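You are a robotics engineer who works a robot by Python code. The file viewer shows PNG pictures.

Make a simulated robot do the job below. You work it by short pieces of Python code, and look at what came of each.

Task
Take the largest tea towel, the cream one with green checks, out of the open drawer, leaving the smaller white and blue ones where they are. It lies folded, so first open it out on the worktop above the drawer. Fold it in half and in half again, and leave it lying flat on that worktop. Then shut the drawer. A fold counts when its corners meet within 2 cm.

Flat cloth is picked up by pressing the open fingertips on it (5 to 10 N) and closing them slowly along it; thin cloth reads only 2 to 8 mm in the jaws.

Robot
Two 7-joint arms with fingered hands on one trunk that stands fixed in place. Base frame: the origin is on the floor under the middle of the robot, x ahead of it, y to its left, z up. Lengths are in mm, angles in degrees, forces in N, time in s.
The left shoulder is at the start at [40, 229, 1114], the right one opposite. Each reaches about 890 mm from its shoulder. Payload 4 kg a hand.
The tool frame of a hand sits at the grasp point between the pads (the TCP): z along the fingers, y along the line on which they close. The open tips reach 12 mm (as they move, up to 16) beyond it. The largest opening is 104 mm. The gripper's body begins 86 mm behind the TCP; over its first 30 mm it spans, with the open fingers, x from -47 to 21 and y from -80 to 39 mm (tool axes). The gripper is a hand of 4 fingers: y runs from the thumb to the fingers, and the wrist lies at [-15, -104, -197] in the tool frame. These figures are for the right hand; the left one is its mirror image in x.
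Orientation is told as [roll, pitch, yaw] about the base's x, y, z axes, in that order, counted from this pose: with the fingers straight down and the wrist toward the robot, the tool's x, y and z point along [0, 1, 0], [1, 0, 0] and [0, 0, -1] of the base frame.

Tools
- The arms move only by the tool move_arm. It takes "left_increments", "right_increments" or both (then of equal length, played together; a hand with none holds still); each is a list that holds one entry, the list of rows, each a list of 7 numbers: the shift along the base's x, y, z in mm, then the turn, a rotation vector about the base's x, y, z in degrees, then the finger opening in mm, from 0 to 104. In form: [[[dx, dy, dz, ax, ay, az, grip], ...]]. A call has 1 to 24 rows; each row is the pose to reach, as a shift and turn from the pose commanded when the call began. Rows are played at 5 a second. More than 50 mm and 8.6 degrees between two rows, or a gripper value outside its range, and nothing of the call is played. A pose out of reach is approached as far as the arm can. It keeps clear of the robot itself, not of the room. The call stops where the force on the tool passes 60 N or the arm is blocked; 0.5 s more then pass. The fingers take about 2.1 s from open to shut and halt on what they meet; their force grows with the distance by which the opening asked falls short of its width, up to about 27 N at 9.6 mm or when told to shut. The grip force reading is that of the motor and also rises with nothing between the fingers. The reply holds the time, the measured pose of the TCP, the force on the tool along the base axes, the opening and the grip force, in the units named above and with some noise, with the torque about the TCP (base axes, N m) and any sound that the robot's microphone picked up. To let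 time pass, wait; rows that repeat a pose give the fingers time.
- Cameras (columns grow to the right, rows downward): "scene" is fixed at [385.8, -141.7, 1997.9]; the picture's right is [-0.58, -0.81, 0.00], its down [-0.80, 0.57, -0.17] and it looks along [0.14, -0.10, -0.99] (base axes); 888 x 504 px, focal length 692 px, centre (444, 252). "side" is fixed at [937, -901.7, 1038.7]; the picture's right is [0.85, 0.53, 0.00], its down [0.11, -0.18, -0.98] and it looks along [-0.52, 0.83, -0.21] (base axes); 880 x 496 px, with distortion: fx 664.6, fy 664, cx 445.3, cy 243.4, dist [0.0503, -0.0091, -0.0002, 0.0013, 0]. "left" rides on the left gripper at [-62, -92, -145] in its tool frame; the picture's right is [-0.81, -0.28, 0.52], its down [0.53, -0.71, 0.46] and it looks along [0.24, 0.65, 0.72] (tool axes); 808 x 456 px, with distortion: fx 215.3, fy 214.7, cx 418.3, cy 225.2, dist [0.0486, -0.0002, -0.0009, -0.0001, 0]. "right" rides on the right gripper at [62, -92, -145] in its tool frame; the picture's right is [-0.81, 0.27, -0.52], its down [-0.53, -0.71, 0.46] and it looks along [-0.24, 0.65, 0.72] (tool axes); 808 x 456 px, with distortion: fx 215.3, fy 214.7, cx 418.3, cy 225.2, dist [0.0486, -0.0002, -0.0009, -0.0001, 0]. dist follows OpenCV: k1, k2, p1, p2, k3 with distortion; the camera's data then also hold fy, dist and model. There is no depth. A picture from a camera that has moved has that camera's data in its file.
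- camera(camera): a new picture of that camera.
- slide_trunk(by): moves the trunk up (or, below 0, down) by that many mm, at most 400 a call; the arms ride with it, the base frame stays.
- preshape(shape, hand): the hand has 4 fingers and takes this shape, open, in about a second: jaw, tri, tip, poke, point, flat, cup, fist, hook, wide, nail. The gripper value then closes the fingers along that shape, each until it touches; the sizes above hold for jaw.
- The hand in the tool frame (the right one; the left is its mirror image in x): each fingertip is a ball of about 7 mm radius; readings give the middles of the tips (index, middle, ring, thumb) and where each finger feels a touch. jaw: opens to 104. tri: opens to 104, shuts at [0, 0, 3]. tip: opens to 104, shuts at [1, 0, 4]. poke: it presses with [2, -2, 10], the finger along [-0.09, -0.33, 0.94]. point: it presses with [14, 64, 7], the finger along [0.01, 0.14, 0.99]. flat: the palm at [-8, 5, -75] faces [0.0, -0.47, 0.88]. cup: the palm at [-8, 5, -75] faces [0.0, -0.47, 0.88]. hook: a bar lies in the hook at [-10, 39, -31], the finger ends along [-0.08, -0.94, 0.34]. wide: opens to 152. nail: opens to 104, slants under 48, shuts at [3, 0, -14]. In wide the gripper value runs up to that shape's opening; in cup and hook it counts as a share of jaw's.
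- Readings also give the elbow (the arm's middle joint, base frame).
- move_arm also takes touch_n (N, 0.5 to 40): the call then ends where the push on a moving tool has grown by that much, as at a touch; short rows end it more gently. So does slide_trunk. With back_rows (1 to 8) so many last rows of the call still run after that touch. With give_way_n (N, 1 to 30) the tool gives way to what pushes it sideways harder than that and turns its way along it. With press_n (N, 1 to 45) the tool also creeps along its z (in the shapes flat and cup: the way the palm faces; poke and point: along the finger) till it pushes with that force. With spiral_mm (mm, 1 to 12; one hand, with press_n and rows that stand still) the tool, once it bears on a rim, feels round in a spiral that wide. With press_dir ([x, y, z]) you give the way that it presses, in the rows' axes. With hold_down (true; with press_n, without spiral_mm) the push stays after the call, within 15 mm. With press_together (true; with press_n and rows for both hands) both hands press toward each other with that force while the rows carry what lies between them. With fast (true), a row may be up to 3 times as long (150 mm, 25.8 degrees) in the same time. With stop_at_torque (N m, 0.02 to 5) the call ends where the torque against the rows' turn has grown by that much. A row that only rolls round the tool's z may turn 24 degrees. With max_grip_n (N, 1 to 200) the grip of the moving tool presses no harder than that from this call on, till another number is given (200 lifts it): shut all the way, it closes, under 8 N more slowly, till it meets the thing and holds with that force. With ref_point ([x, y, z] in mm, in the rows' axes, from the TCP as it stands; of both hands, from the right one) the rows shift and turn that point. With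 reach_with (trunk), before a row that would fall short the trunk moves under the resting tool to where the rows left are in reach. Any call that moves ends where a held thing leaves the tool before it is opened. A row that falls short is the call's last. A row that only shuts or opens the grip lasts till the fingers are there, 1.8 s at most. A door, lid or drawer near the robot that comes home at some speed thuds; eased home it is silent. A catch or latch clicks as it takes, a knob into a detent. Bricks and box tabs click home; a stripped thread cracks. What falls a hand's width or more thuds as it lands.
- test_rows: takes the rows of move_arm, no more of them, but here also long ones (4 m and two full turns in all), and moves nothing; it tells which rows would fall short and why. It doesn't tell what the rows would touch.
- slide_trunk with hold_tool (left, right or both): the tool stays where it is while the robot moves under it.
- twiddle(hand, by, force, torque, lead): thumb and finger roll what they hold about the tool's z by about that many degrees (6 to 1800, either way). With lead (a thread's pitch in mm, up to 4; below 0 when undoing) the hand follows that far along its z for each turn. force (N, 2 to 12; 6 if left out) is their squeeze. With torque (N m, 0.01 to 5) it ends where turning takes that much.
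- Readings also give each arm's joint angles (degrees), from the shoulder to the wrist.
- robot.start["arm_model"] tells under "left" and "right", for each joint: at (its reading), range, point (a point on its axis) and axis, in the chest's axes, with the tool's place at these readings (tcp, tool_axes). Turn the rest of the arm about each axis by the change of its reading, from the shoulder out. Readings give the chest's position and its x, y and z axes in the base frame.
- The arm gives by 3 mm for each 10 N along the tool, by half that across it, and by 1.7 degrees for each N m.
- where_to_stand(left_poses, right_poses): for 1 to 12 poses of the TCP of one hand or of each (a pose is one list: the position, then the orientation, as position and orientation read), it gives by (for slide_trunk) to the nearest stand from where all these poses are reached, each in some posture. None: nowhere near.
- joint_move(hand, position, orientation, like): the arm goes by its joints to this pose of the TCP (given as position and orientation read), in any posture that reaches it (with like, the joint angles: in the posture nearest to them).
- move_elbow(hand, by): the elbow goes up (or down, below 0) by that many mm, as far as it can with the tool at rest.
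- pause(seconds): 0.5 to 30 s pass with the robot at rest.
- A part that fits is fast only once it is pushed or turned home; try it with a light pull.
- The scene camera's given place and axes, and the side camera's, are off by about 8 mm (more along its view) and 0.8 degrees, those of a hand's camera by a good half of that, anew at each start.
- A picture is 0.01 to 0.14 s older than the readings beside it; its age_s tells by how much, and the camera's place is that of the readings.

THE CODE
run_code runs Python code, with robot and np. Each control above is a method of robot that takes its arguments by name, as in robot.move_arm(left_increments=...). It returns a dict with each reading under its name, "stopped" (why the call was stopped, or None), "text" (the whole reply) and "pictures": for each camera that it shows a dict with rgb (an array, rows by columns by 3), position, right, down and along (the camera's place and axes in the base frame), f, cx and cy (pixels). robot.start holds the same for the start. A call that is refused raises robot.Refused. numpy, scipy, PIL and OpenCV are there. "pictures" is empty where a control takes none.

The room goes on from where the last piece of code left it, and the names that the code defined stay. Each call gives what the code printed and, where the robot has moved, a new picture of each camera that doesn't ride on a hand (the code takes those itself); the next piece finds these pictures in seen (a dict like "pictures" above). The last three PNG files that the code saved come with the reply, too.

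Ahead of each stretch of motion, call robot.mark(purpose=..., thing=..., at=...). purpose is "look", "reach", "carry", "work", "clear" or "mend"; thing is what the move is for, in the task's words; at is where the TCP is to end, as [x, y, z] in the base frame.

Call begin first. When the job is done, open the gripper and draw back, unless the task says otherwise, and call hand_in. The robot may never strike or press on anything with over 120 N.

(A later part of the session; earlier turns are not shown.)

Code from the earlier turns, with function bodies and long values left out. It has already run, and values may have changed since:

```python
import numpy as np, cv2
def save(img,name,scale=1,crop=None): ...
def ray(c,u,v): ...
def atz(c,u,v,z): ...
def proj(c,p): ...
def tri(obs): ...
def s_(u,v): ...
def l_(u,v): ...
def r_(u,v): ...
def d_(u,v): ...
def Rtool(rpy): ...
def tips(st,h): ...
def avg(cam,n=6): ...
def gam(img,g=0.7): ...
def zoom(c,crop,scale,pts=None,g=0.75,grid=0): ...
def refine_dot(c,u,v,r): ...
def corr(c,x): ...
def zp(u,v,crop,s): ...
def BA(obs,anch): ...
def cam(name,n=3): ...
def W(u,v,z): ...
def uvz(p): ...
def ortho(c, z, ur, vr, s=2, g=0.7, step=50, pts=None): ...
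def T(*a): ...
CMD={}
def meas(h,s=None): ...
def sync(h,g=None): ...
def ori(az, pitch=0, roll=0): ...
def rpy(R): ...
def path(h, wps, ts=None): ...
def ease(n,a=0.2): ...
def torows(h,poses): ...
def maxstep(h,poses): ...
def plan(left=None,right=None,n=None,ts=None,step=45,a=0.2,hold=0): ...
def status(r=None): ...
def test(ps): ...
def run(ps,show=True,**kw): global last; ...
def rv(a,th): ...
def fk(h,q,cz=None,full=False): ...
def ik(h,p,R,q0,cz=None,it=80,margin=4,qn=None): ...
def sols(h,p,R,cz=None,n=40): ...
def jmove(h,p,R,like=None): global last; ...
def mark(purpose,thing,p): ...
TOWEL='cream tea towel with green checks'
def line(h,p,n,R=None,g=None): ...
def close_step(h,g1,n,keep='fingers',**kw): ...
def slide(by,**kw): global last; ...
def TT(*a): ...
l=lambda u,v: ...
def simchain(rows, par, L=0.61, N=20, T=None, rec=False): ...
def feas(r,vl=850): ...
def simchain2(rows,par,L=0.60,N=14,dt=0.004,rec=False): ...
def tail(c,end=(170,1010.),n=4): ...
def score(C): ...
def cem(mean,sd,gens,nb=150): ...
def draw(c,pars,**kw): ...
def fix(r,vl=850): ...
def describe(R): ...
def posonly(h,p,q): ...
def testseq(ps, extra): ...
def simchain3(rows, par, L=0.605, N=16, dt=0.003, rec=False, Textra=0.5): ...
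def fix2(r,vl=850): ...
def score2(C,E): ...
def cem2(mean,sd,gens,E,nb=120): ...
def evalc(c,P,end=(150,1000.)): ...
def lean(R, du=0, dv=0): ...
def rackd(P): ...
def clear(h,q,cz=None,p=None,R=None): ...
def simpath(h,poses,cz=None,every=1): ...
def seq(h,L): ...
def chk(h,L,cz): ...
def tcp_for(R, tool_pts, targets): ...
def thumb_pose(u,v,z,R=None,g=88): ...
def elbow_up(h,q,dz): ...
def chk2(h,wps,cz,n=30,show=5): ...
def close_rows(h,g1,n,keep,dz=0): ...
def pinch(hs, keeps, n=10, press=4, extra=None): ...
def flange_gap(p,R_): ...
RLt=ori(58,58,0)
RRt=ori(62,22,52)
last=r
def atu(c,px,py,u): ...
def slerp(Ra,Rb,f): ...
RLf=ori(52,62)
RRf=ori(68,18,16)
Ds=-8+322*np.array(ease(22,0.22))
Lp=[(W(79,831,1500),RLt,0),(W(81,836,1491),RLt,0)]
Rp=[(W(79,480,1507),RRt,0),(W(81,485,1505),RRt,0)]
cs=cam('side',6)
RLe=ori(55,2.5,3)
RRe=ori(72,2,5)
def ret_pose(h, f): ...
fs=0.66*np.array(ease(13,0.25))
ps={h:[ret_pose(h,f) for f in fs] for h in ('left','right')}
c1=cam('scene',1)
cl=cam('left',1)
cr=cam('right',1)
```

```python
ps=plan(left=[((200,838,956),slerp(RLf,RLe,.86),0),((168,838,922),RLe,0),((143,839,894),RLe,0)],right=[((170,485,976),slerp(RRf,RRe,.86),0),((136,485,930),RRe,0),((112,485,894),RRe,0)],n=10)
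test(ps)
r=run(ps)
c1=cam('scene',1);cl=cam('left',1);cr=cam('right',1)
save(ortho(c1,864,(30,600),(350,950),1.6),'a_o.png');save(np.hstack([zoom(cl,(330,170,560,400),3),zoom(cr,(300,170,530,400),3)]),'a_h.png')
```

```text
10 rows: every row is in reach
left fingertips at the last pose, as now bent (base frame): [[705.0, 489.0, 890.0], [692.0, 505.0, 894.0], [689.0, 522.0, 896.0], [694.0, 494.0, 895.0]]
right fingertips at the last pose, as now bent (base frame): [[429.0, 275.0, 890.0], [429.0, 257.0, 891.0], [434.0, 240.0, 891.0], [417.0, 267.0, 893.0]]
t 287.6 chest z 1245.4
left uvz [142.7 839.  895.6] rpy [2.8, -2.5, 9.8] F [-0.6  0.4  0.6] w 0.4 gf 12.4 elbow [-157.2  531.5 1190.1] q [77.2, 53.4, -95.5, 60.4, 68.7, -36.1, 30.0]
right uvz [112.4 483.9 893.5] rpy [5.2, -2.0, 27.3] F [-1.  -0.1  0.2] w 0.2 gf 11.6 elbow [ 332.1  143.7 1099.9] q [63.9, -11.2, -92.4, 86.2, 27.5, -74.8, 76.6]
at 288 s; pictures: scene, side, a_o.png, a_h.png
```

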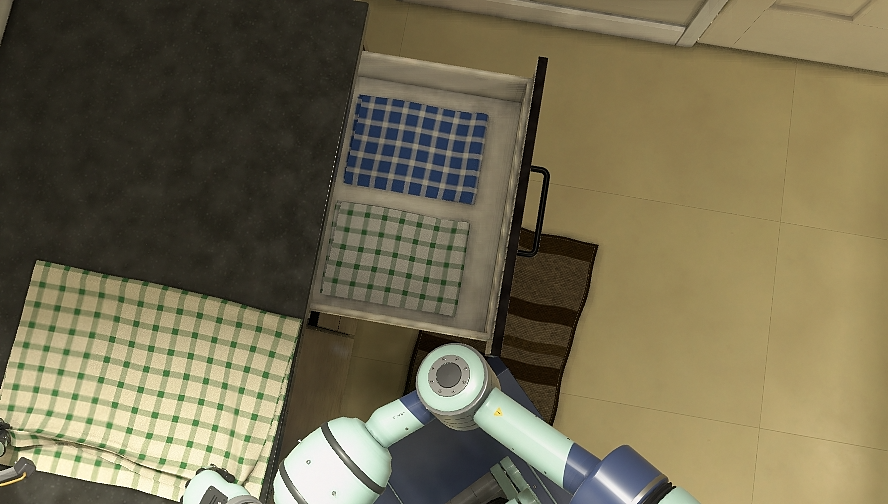

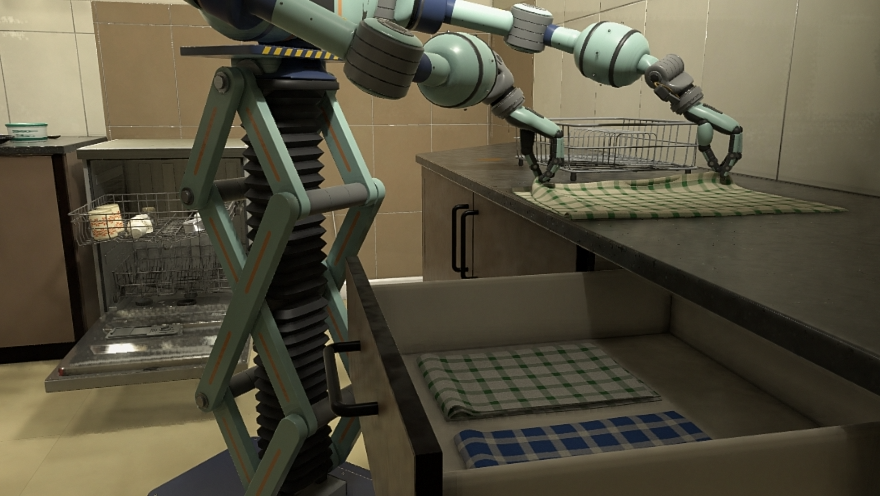

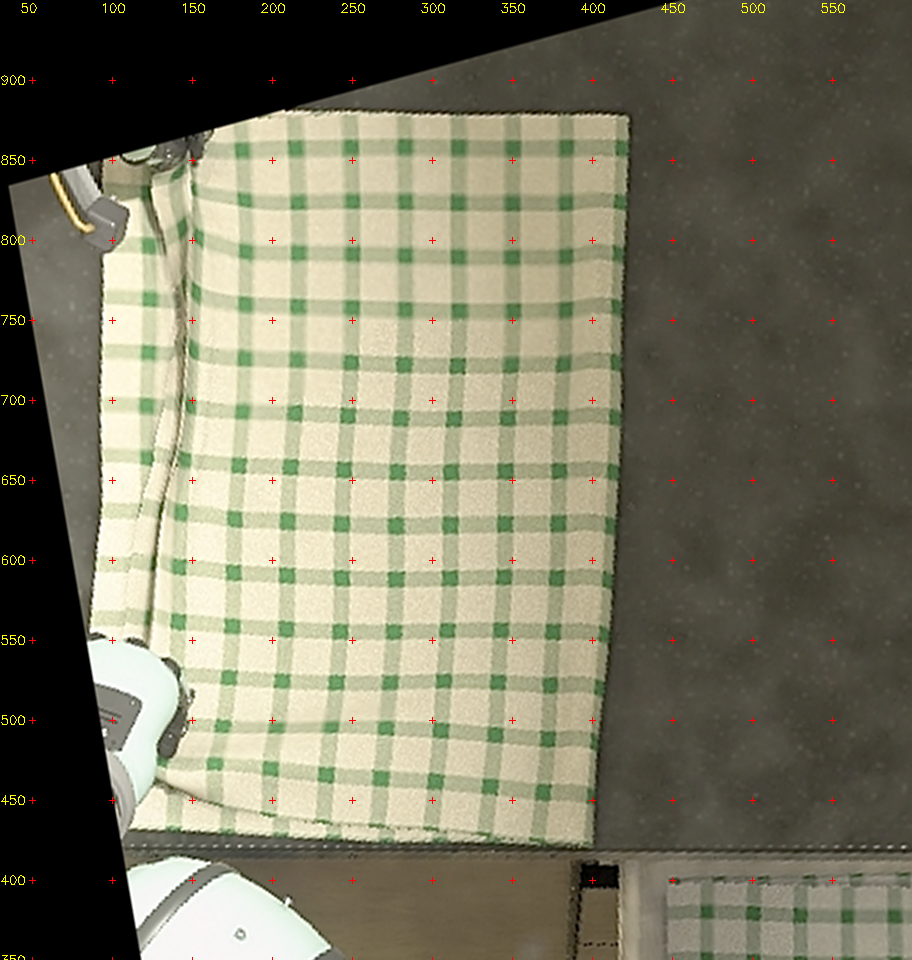

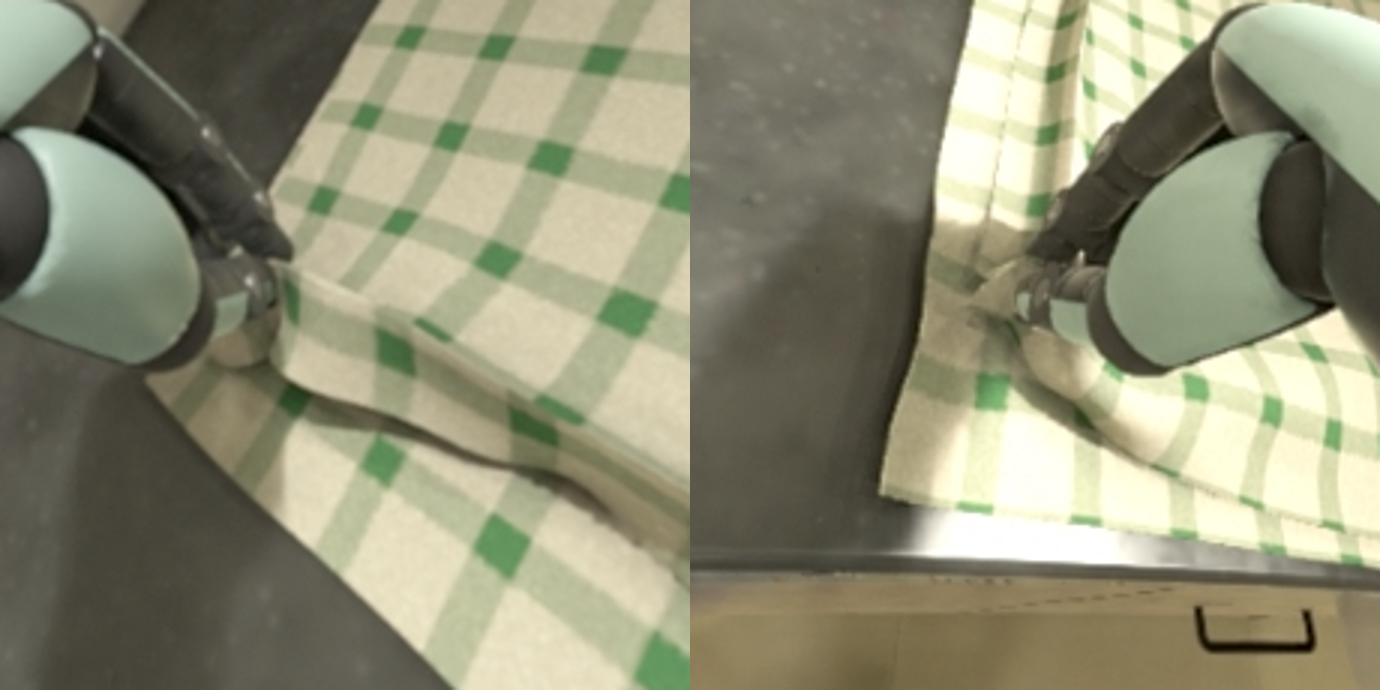

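```python
RLa=ori(57,3.3,21)
Lp=seq('left',[((141,840,899),ori(55,-1,10),0),((139,841,900),ori(55,-5,17),0),((136,841,898),ori(56,-9,23),0),((135,841,892),ori(56,-9,25),0),((136,840,886),ori(57,-4,24),0),((137,839,881),RLa,0)])
Rp=[(W(*(np.array([112,485,894])+(np.array([105,485,881])-[112,485,894])*f)),RRe,0) for f in (.05,.15,.3,.55,.8,1)]
ps={'left':Lp,'right':Rp};print(maxstep('left',Lp))
r=run(ps)
r=run({h:[(CMD[h][0]-[0,0,3],CMD[h][1],0)]*3 for h in ('left','right')},press_n=2,press_dir=[0,0,-1])
print(last['left_fingertips'],last['right_fingertips'])
c1=cam('scene',1);cl=cam('left',1);cr=cam('right',1)
save(ortho(c1,864,(30,600),(350,950),1.6),'a_o.png');save(np.hstack([zoom(cl,(330,170,560,400),3),zoom(cr,(300,170,530,400),3)]),'a_h.png');save(zoom(cr,(330,40,480,260),4),'a_s.png')
```

```text
(np.float64(6.164414002968945), np.float64(8.0610229971252))
t 290.1 chest z 1245.6
left uvz [136.4 839.7 880.7] rpy [21.1, -3.0, 11.1] F [ 0.6 -0.3 -0.1] w 0.4 gf 11.9 elbow [-130.3  533.8 1192.9] q [80.6, 48.8, -105.8, 64.2, 45.1, -45.9, 48.9]
right uvz [106.2 484.6 881.9] rpy [5.2, -2.0, 27.3] F [-0.4 -0.8  0.4] w 0.2 gf 11.8 elbow [ 322.7  145.2 1093.1] q [62.5, -12.2, -93.3, 84.5, 26.0, -73.8, 77.0]
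t 291.0 chest z 1245.6
left uvz [136.9 838.7 877.9] rpy [21.1, -3.0, 11.1] F [-0.4  0.2  0.6] w 0.4 gf 11.4 elbow [-124.9  530.9 1192. ] q [80.0, 48.5, -105.7, 63.6, 44.9, -45.5, 49.2]
right uvz [105.4 485.1 876.7] rpy [5.2, -2.0, 27.3] F [ 0.2  0.6 -0.8] w 0.2 gf 12.2 elbow [ 322.6  143.8 1088.6] q [62.0, -12.2, -93.6, 83.9, 25.6, -73.3, 77.0]
[[-7.5, 10.9, 5.7], [10.4, 2.6, 1.7], [27.7, 1.2, -0.4], [-1.4, 2.1, 0.0]] [[5.4, 11.1, 6.4], [-9.9, 2.4, 2.2], [-27.5, 0.0, 1.1], [3.3, -3.5, 2.3]]
at 291 s; pictures: scene, side, a_o.png, a_h.png, a_s.png
```

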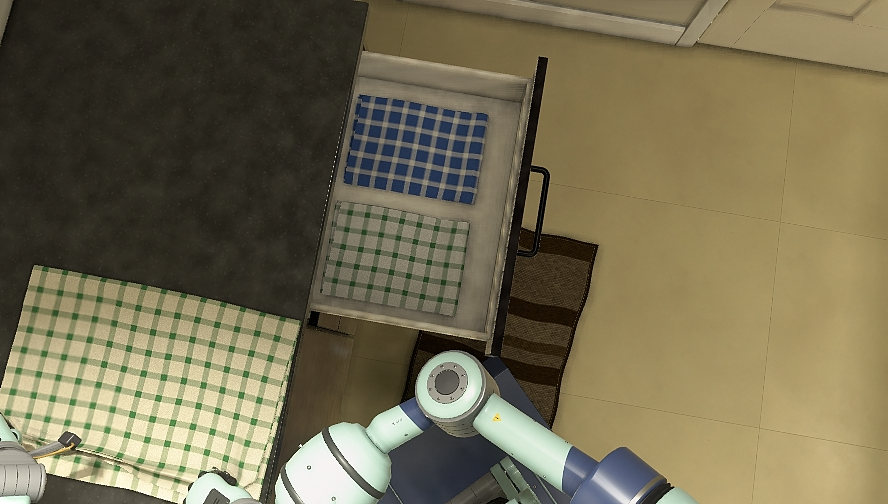

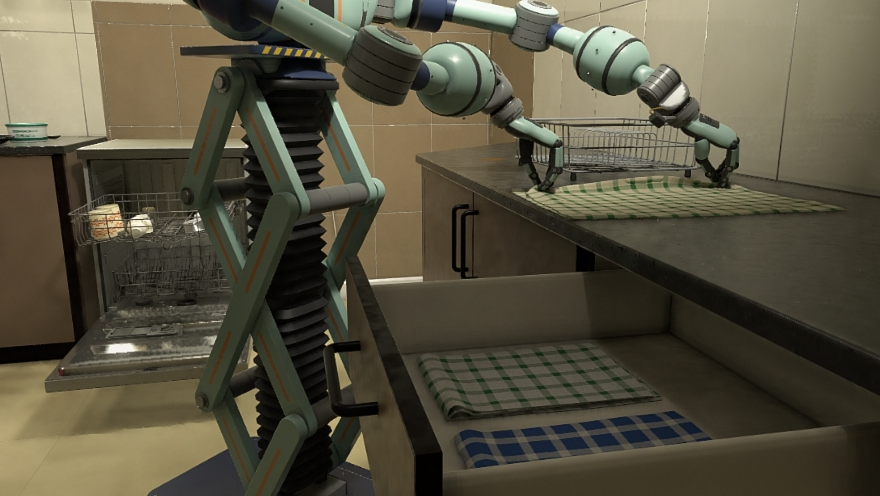

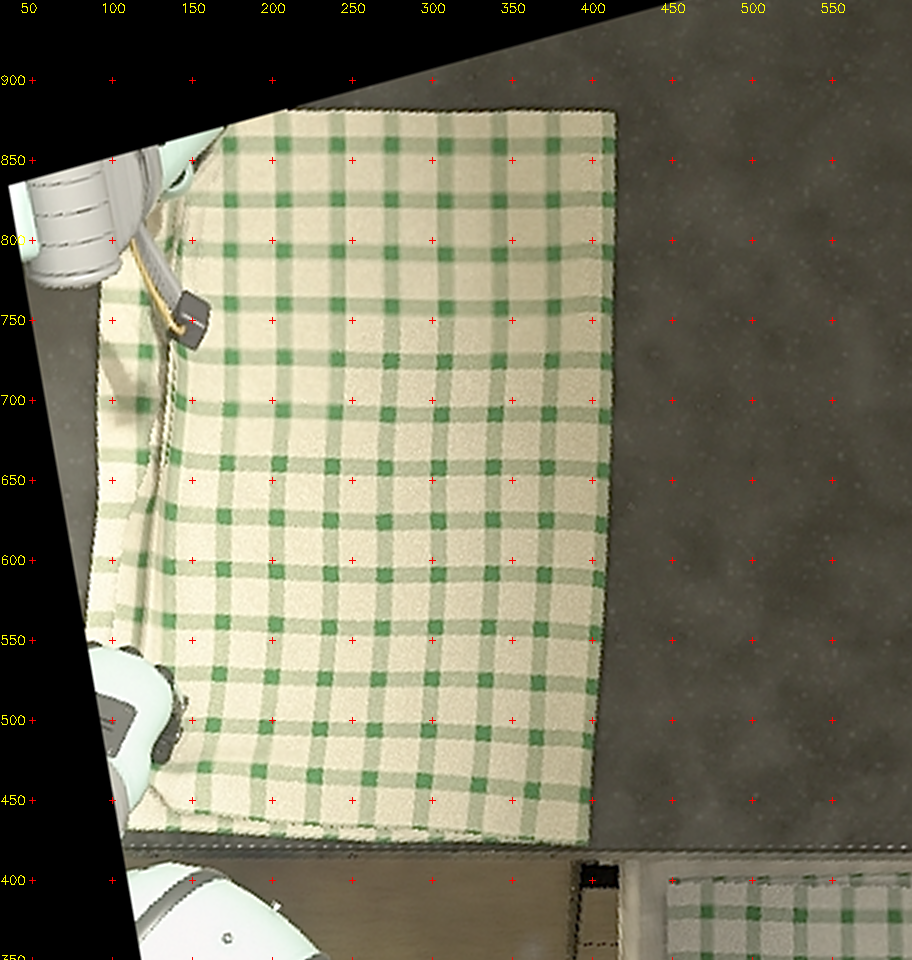

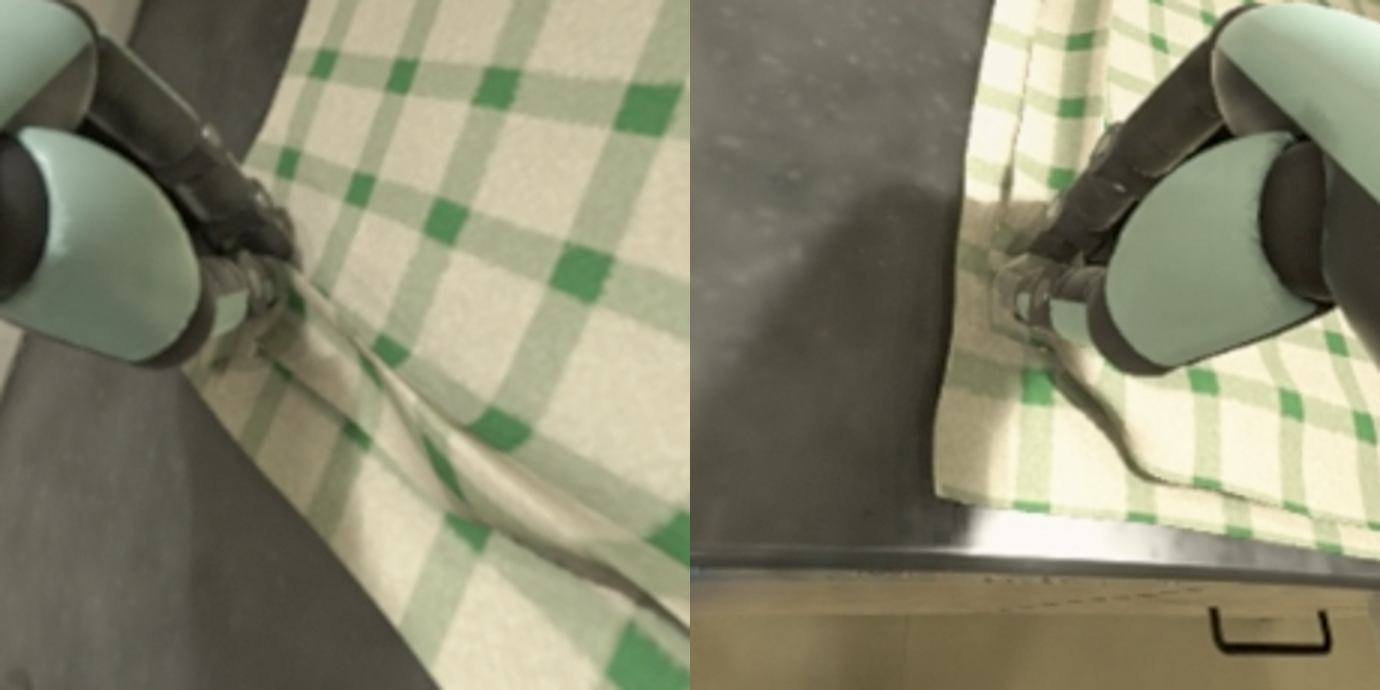

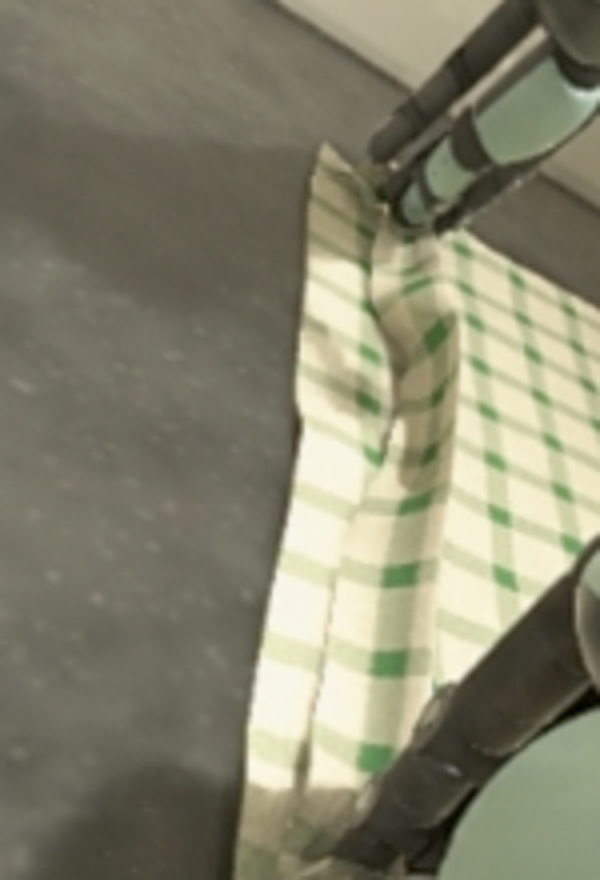

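```python
mark('clear',TOWEL,(123,845,930))
r=run({'left':seq('left',[((136,839,877),RLa,8),((135,839.5,876),RLa,12),((135,839.5,875),RLa,12)]),'right':seq('right',[((104.5,483,876),RRe,8),((104,481,875.3),RRe,12),((104,481,874.7),RRe,12)])})
print(last['left_fingertips'],last['right_fingertips'])
```

```text
t 292.1 chest z 1245.6
left uvz [135.3 838.9 873.8] rpy [21.1, -3.0, 11.1] F [-0.7 -1.   2.6] w 12.8 gf 4.9 elbow [-126.3  532.  1192.7] q [79.6, 48.4, -105.6, 63.3, 44.7, -45.1, 49.3]
right uvz [105.2 479.8 874.2] rpy [5.0, -1.4, 26.8] F [-0.3 -0.1  0.2] w 12.6 gf 0.1 elbow [ 323.3  142.9 1085.3] q [61.7, -12.1, -93.8, 84.6, 25.5, -74.4, 77.6]
[[-5.7, 13.0, 2.9], [10.8, 13.1, 4.1], [27.9, 14.4, 0.4], [-0.2, -14.6, 3.0]] [[5.5, 13.1, 4.2], [-11.1, 13.4, 4.1], [-28.6, 13.2, -0.1], [-0.3, -14.3, 2.8]]
at 292 s; pictures: scene, side
```

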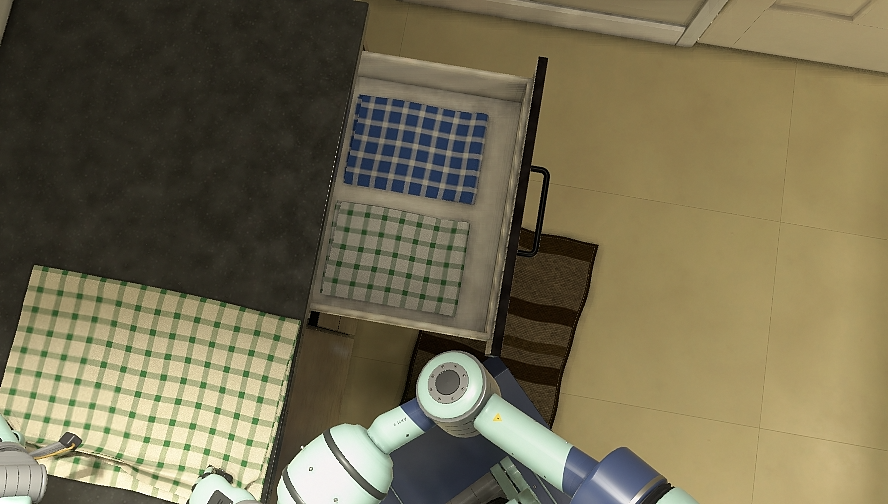

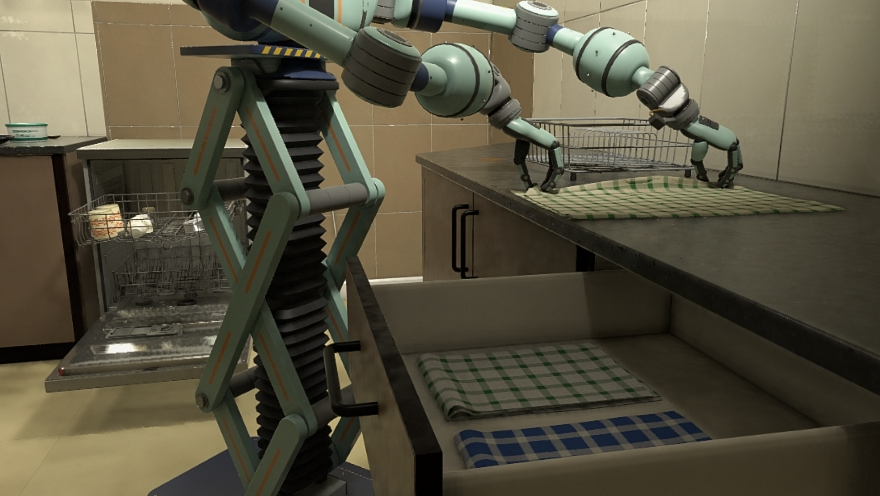

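```python
Lp=[];Rp=[]
for f in np.linspace(0,1,7)[1:]:
    Lp.append((W(135-12*f,839.5+5.5*f,875),RLa,12+36*f));Rp.append((W(104-5*f,481-14*f,873),ori(72,2.6,5),12+29*f))
Lp+=seq('left',[((123,845,875.5),RLa,48),((123,845,884),RLa,48),((124,843,903),RLa,48),((126,838,925),ori(59,3,16),48),((128,832,940),ori(61,3,12),48)])
Rp+=seq('right',[((99,467,874),ori(72,2.6,5),41),((99,467,884),ori(72,2.6,5),41),((101,467,903),RRe,41),((106,467,925),RRe,41),((112,467,940),RRe,41)])
r=run({'left':Lp,'right':Rp})
c1=cam('scene',1);cl=cam('left',1);cr=cam('right',1)
save(ortho(c1,864,(30,600),(350,950),1.6),'a_o.png')
save(np.hstack([ortho(cr,864,(50,230),(400,580),4,step=20),ortho(cl,864,(50,230),(750,930),4,step=20)]),'a_h.png');save(np.vstack([cl['rgb'],cr['rgb']]),'a_s.png')
```

```text
t 295.3 chest z 1243.9
left uvz [127.7 834.3 939.2] rpy [12.2, -2.9, 15.3] F [-0.6 -0.4 -0.3] w 47.8 gf 0.1 elbow [-166.8  532.7 1216.3] q [84.6, 55.8, -100.4, 71.4, 52.8, -49.6, 46.6]
right uvz [111.8 467.2 940.1] rpy [4.7, -1.6, 26.8] F [ 0.1  0.4 -0.2] w 41.3 gf 0.1 elbow [ 340.8  141.9 1103.6] q [65.3, -10.1, -87.5, 93.5, 29.1, -83.2, 75.6]
at 295 s; pictures: scene, side, a_o.png, a_h.png, a_s.png
```

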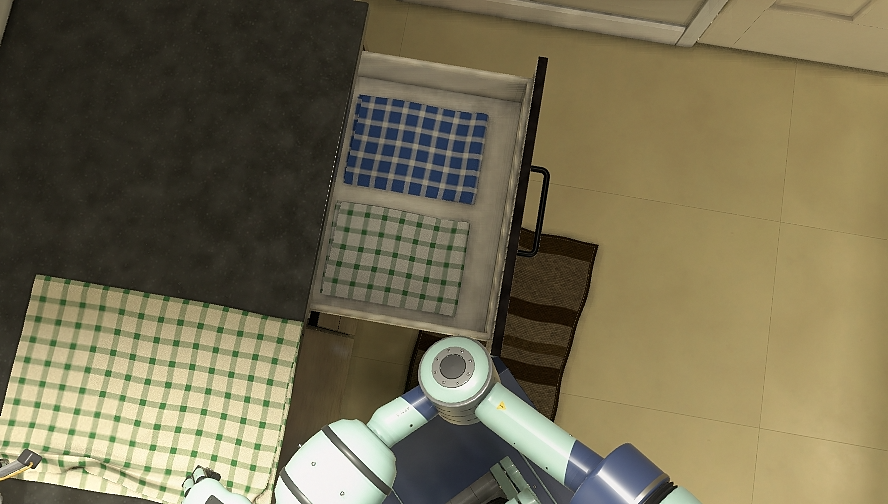

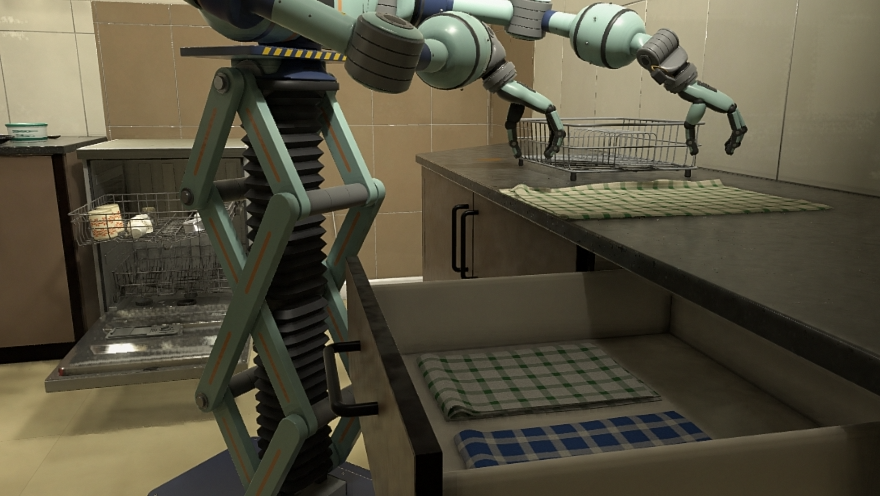

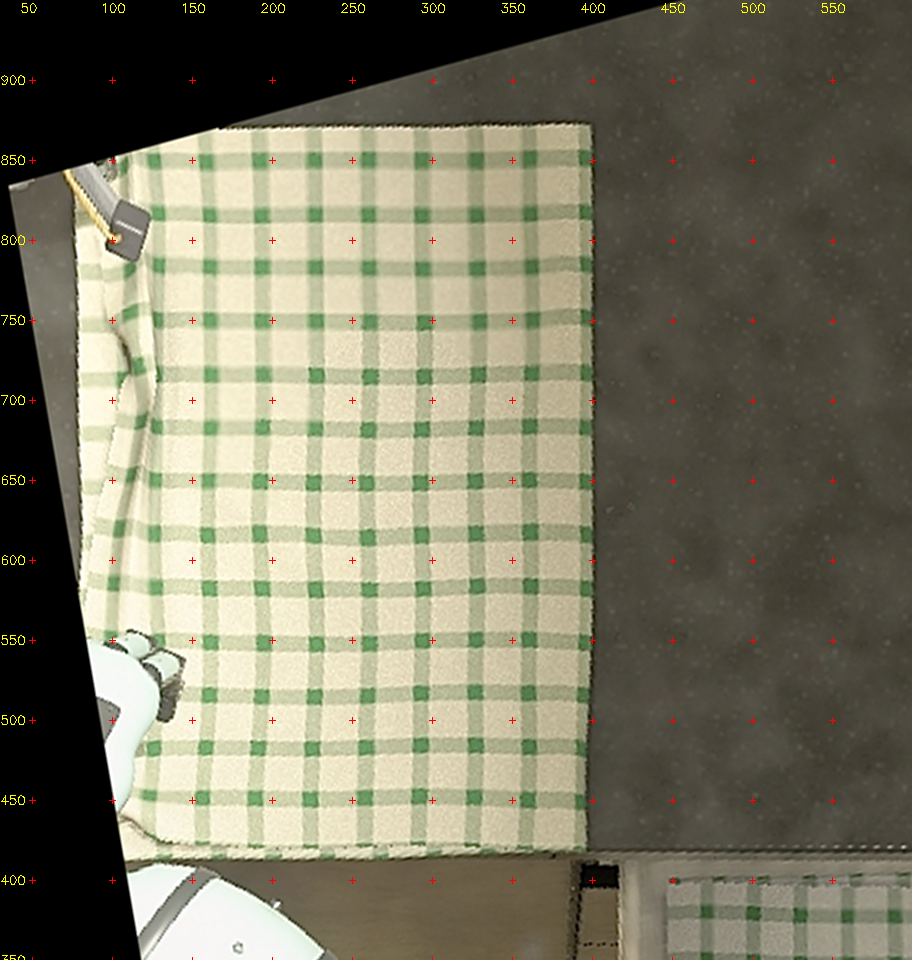

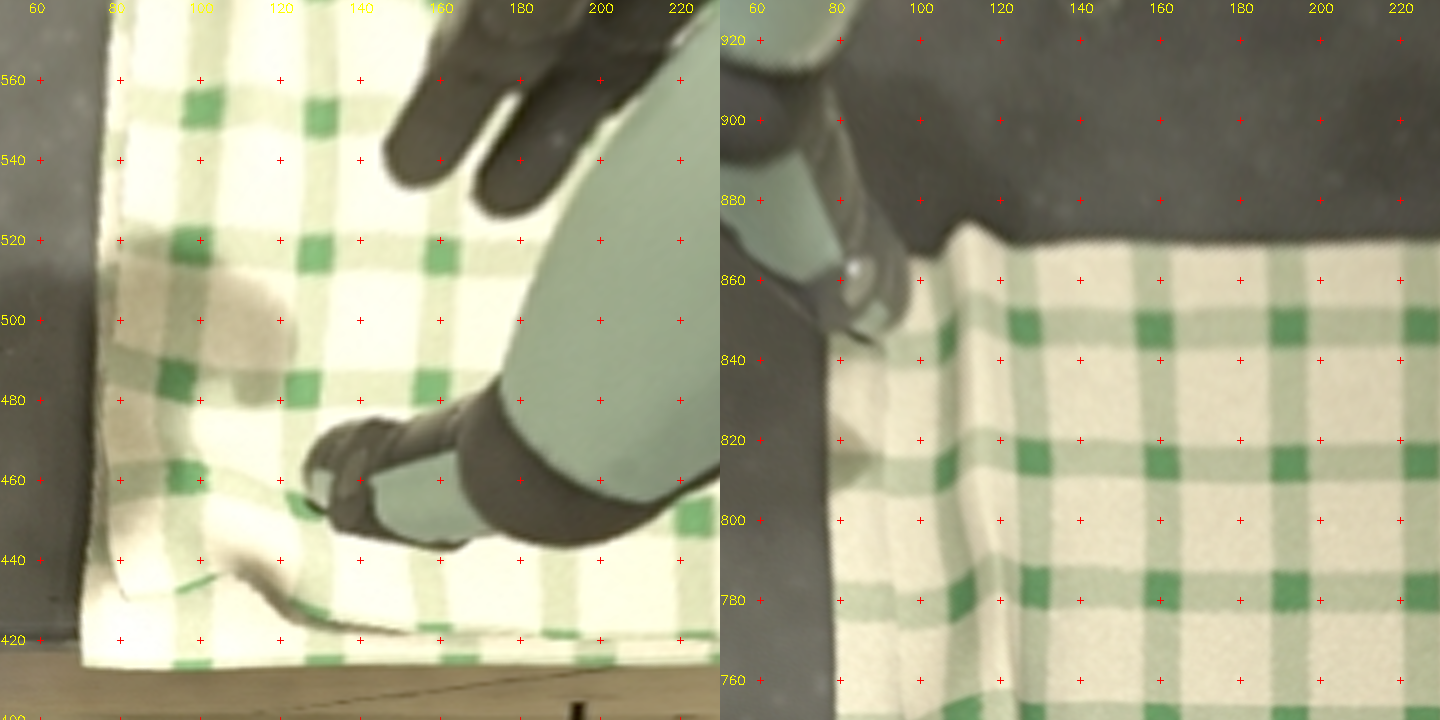

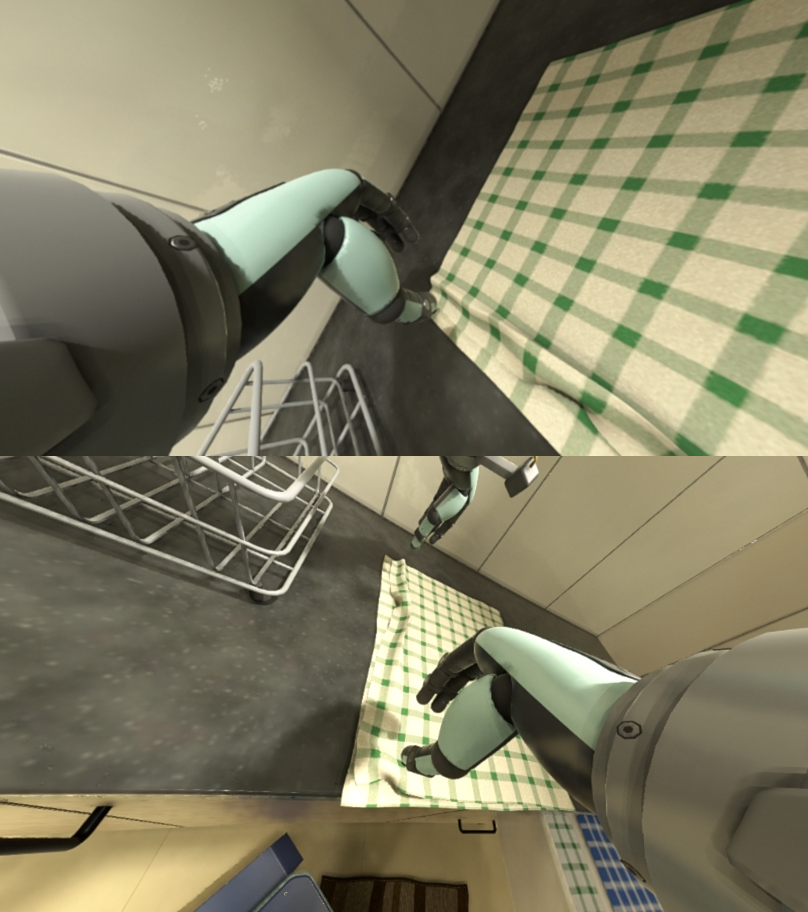

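```python
status()
```

```text
t 295.3 chest z 1243.9
left uvz [127.7 834.3 939.2] rpy [12.2, -2.9, 15.3] F [-0.6 -0.4 -0.3] w 47.8 gf 0.1 elbow [-166.8  532.7 1216.3] q [84.6, 55.8, -100.4, 71.4, 52.8, -49.6, 46.6]
right uvz [111.8 467.2 940.1] rpy [4.7, -1.6, 26.8] F [ 0.1  0.4 -0.2] w 41.3 gf 0.1 elbow [ 340.8  141.9 1103.6] q [65.3, -10.1, -87.5, 93.5, 29.1, -83.2, 75.6]
at 295 s; pictures: none, as the robot has not moved
```

```python
cs=cam('scene',6);cd=cam('side',6);cl=cam('left',4);cr=cam('right',4)
save(ortho(cs,863,(0,760),(330,960),1.5),'o_scene.png')
save(np.vstack([gam(cl['rgb'],0.75),gam(cr['rgb'],0.75)]),'hands.png')
save(zoom(cd,(0,0,880,496),1.6),'side.png')
```

```text
at 295 s; pictures: o_scene.png, hands.png, side.png
```

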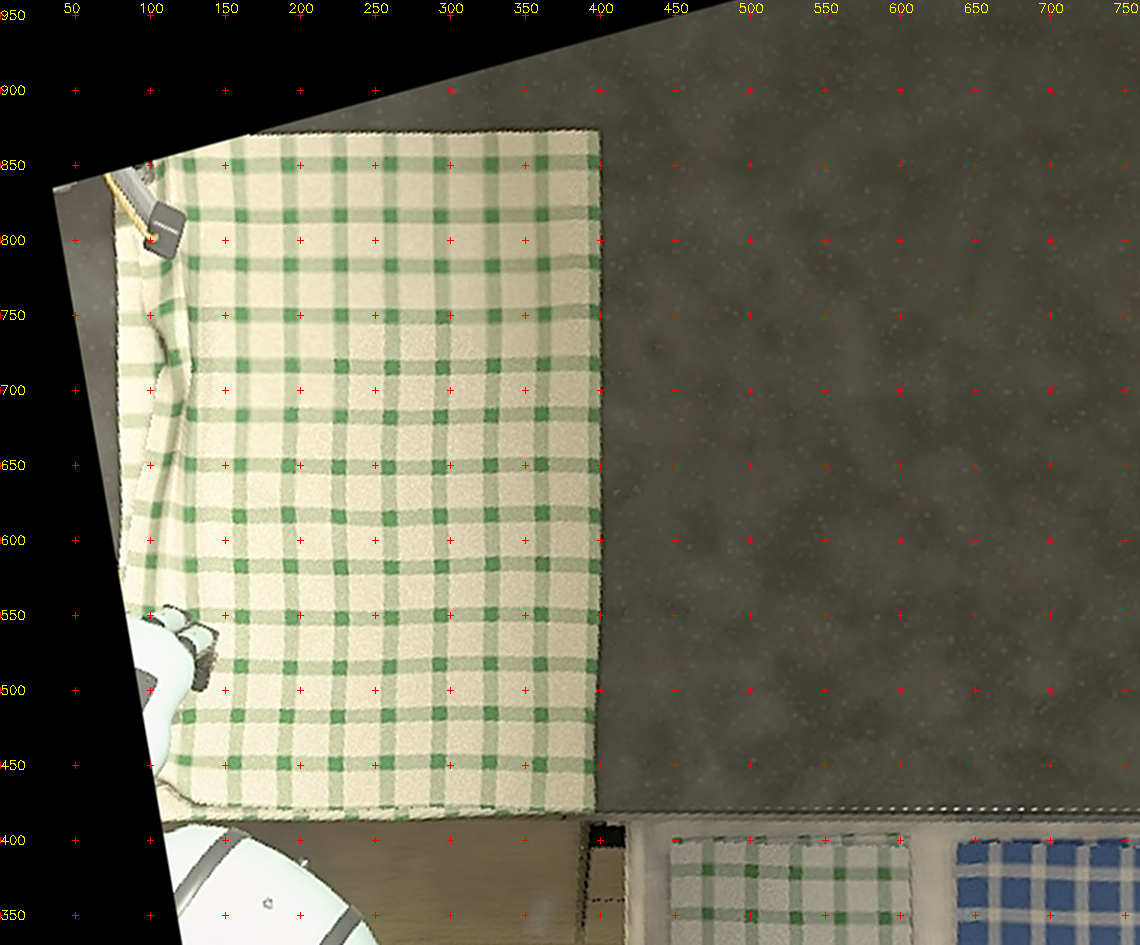

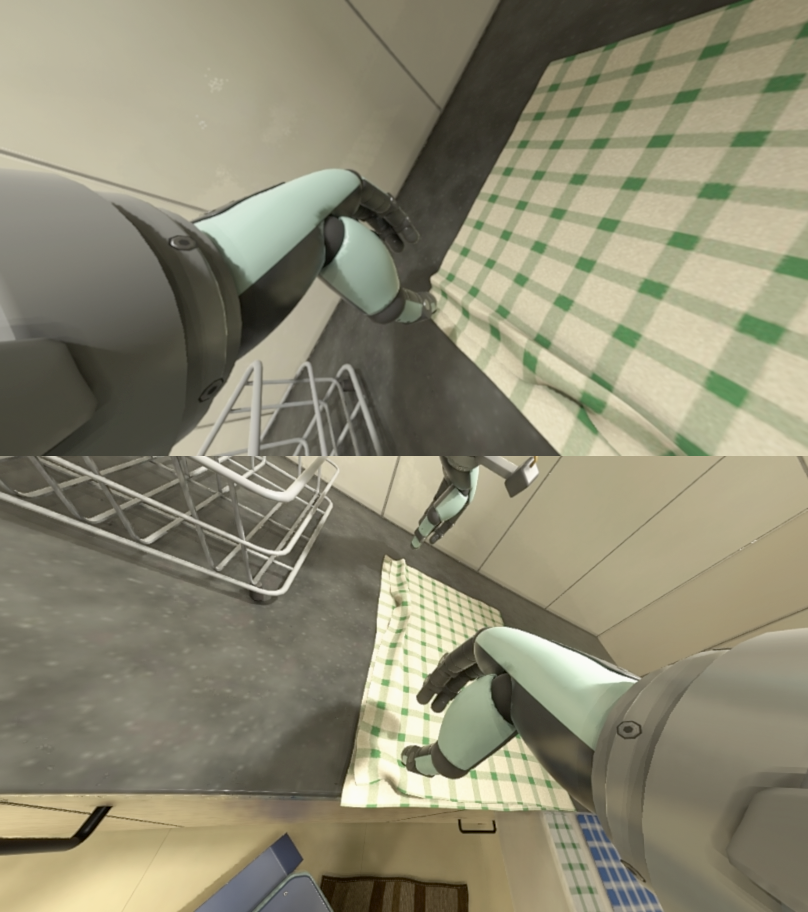

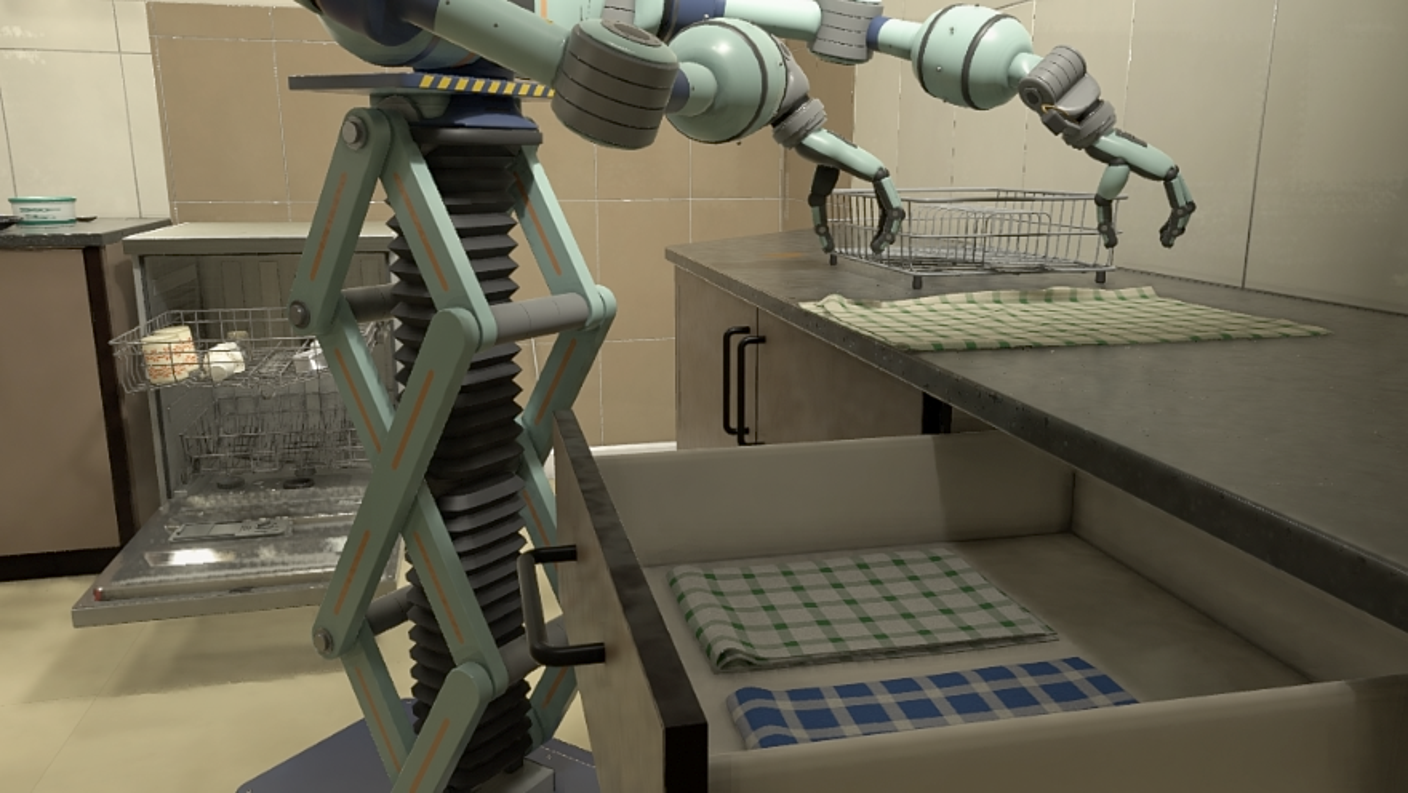

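```python
save(zoom(cr,(325,80,455,360),4.2,g=1.1),'r_zoom.png')
save(ortho(cr,863,(30,230),(380,900),2.4,g=1.1),'r_ortho.png')
save(zoom(cd,(490,170,850,230),4.5,g=0.7),'s_zoom.png')
```

```text
at 295 s; pictures: r_zoom.png, r_ortho.png, s_zoom.png
```

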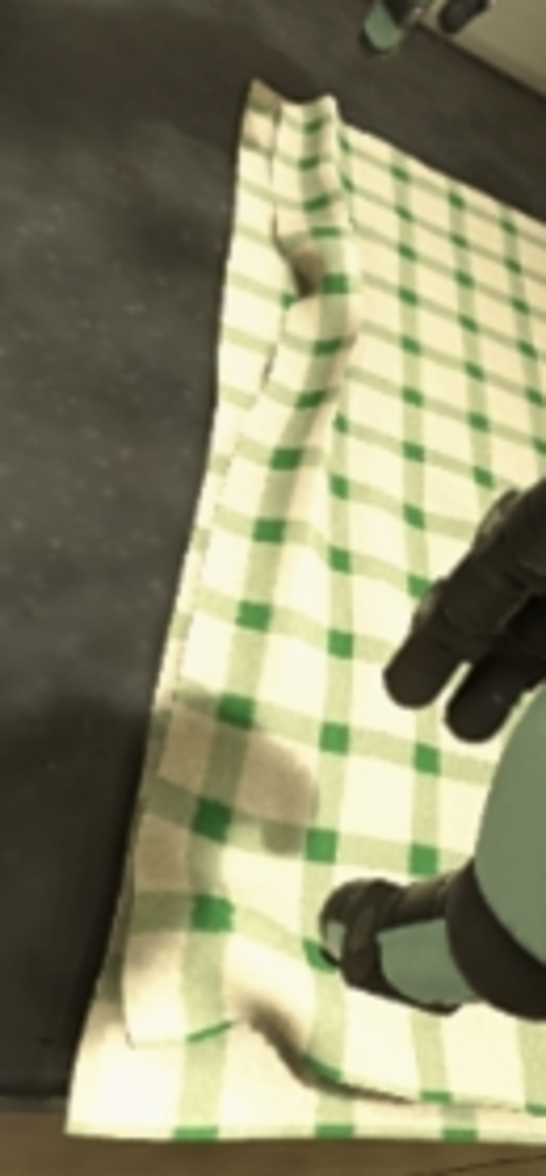

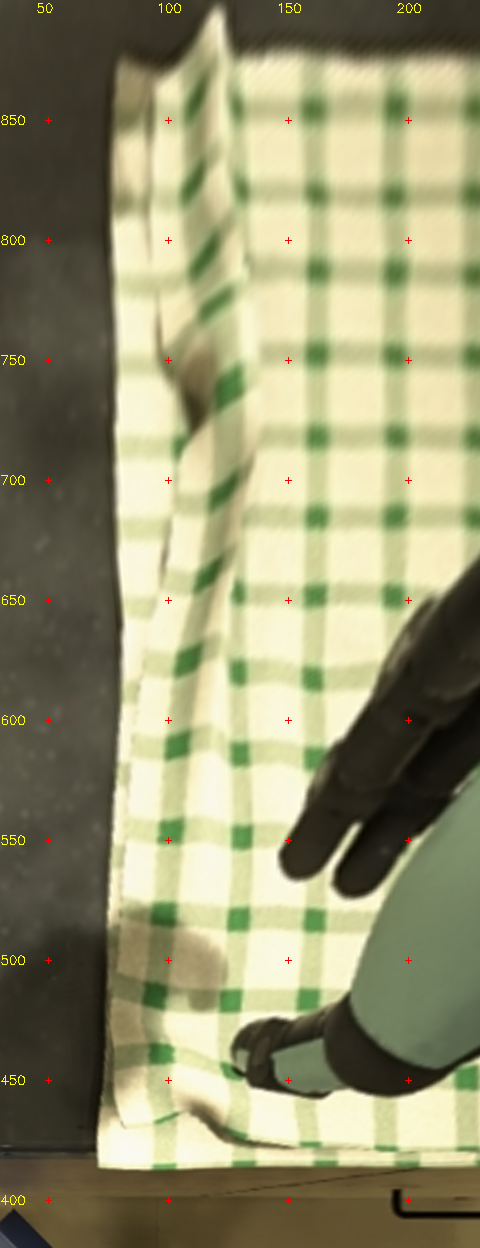

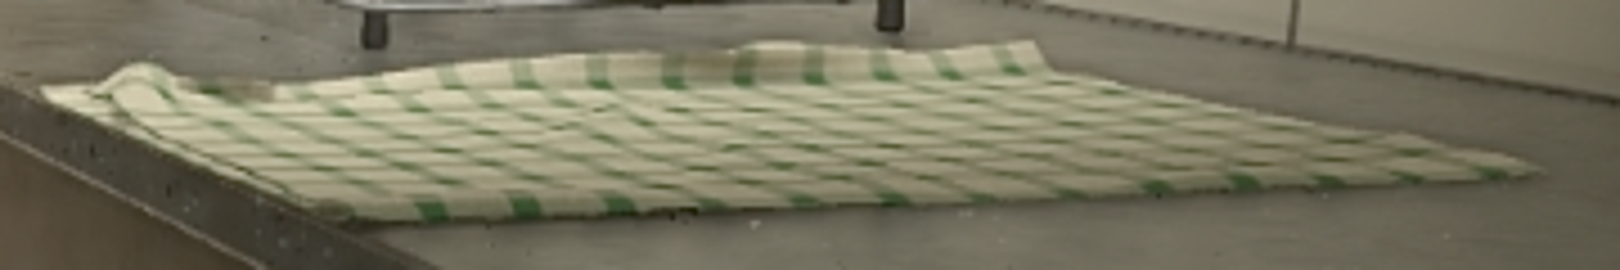

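```python
print(last['left_fingertips'],last['right_fingertips'])
# ridge crest by triangulation (back end of ridge, front arch)
print('back crest',TT((cr,*zp(332,96,(325,80),4.2)),(cd,*zp(1033,41,(490,170),4.5))))
print('front crest',TT((cr,*zp(240,1020,(325,80),4.2)),(cd,*zp(112,82,(490,170),4.5))))
print('lower front corner',TT((cr,*zp(66,1134,(325,80),4.2)),(cd,*zp(40,90,(490,170),4.5))), uvz(atz(cr,*zp(66,1134,(325,80),4.2),861)))
print('top back corner',uvz(atz(cr,*zp(280,100,(325,80),4.2),864)),'lower back',uvz(atz(cr,*zp(254,80,(325,80),4.2),862)))
for az,ro in ((0,10),(10,10),(10,18),(20,10),(25,15)):
    print(az,ro)
    for cz in (1244,1200):
        chk2('left',[((122,850,875),ori(az,1,ro),30)],cz,n=12,show=20)
```

```text
[[-6.5, 31.2, 3.6], [11.5, 30.9, 4.3], [28.1, 32.5, 0.4], [-0.4, -31.7, 3.2]] [[5.8, 27.6, 3.6], [-10.5, 28.0, 4.6], [-28.3, 28.2, 0.3], [0.5, -28.2, 1.9]]
back crest (array([114.8, 864. , 877.4]), [0.4, 0.4])
front crest (array([103.8, 435.4, 870.1]), [0.5, 0.5])
lower front corner (array([ 71. , 413.6, 862.7]), [0.0, 0.0]) [ 71.3 413.8 861. ]
top back corner [ 92.7 865.  864. ] lower back [ 79.1 875.4 862. ]
0 10
0 [128. 833. 937.] 0.0 [  85.   56. -100.   71.   55.  -48.   43.] lim 47 ('bulb', 99) [-166.  536. 1218.]
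11 [122. 850. 875.] 1.8 [ 72.  37. -76.  11. 124. -60. -91.] lim 9 ('bulb', 38) [ -59.  520. 1158.]
0 [128. 833. 937.] 0.0 [ 89.  57. -99.  73.  58. -53.  40.] lim 48 ('bulb', 90) [-174.  536. 1191.]
11 [122. 850. 875.] 0.1 [ 75.  45. -80.  27. 121. -58. -80.] lim 25 ('bulb', 30) [-106.  532. 1136.]
10 10
0 [128. 833. 937.] 0.0 [  85.   56. -100.   71.   55.  -49.   43.] lim 47 ('bulb', 99) [-166.  536. 1218.]
11 [122. 850. 875.] 0.0 [ 70.  47. -81.  34. 118. -46. -68.] lim 32 ('bulb', 39) [-121.  528. 1160.]
0 [128. 833. 937.] 0.0 [ 89.  57. -99.  73.  58. -53.  40.] lim 48 ('bulb', 90) [-173.  536. 1191.]
11 [122. 850. 875.] 0.0 [ 75.  51. -83.  41. 115. -48. -61.] lim 39 ('bulb', 32) [-141.  534. 1140.]
10 18
0 [128. 833. 937.] 0.2 [  85.   56. -101.   71.   54.  -49.   44.] lim 46 ('bulb', 99) [-166.  536. 1218.]
11 [122. 850. 875.] 0.0 [ 71.  53. -88.  49. 111. -34. -59.] lim 47 ('bulb', 40) [-156.  530. 1170.]
0 [128. 833. 937.] 0.0 [  89.   57. -100.   73.   57.  -53.   40.] lim 47 ('bulb', 89) [-173.  536. 1191.]
11 [122. 850. 875.] 0.0 [ 76.  56. -90.  54. 107. -37. -53.] lim 52 ('bulb', 32) [-170.  533. 1148.]
20 10
0 [128. 833. 937.] 0.2 [  85.   56. -100.   71.   55.  -49.   44.] lim 47 ('bulb', 99) [-166.  536. 1218.]
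11 [122. 850. 875.] 0.0 [ 71.  51. -86.  44. 110. -38. -47.] lim 42 ('bulb', 42) [-143.  530. 1168.]
0 [128. 833. 937.] 0.0 [ 89.  57. -99.  73.  57. -53.  41.] lim 48 ('bulb', 90) [-173.  536. 1191.]
11 [122. 850. 875.] 0.3 [ 76.  54. -88.  50. 106. -41. -41.] lim 48 ('bulb', 35) [-158.  534. 1147.]
25 15
0 [128. 833. 937.] 0.2 [  85.   56. -100.   71.   54.  -49.   44.] lim 47 ('bulb', 99) [-165.  536. 1218.]
11 [122. 850. 875.] 0.3 [ 75.  54. -96.  54.  95. -30. -26.] lim 51 ('bulb', 46) [-157.  532. 1182.]
0 [128. 833. 937.] 0.0 [ 89.  57. -99.  73.  57. -54.  41.] lim 48 ('bulb', 90) [-172.  536. 1191.]
11 [122. 850. 875.] 0.2 [ 80.  56. -96.  58.  92. -34. -23.] lim 51 ('bulb', 38) [-170.  534. 1158.]
at 295 s; pictures: none, as the robot has not moved
```

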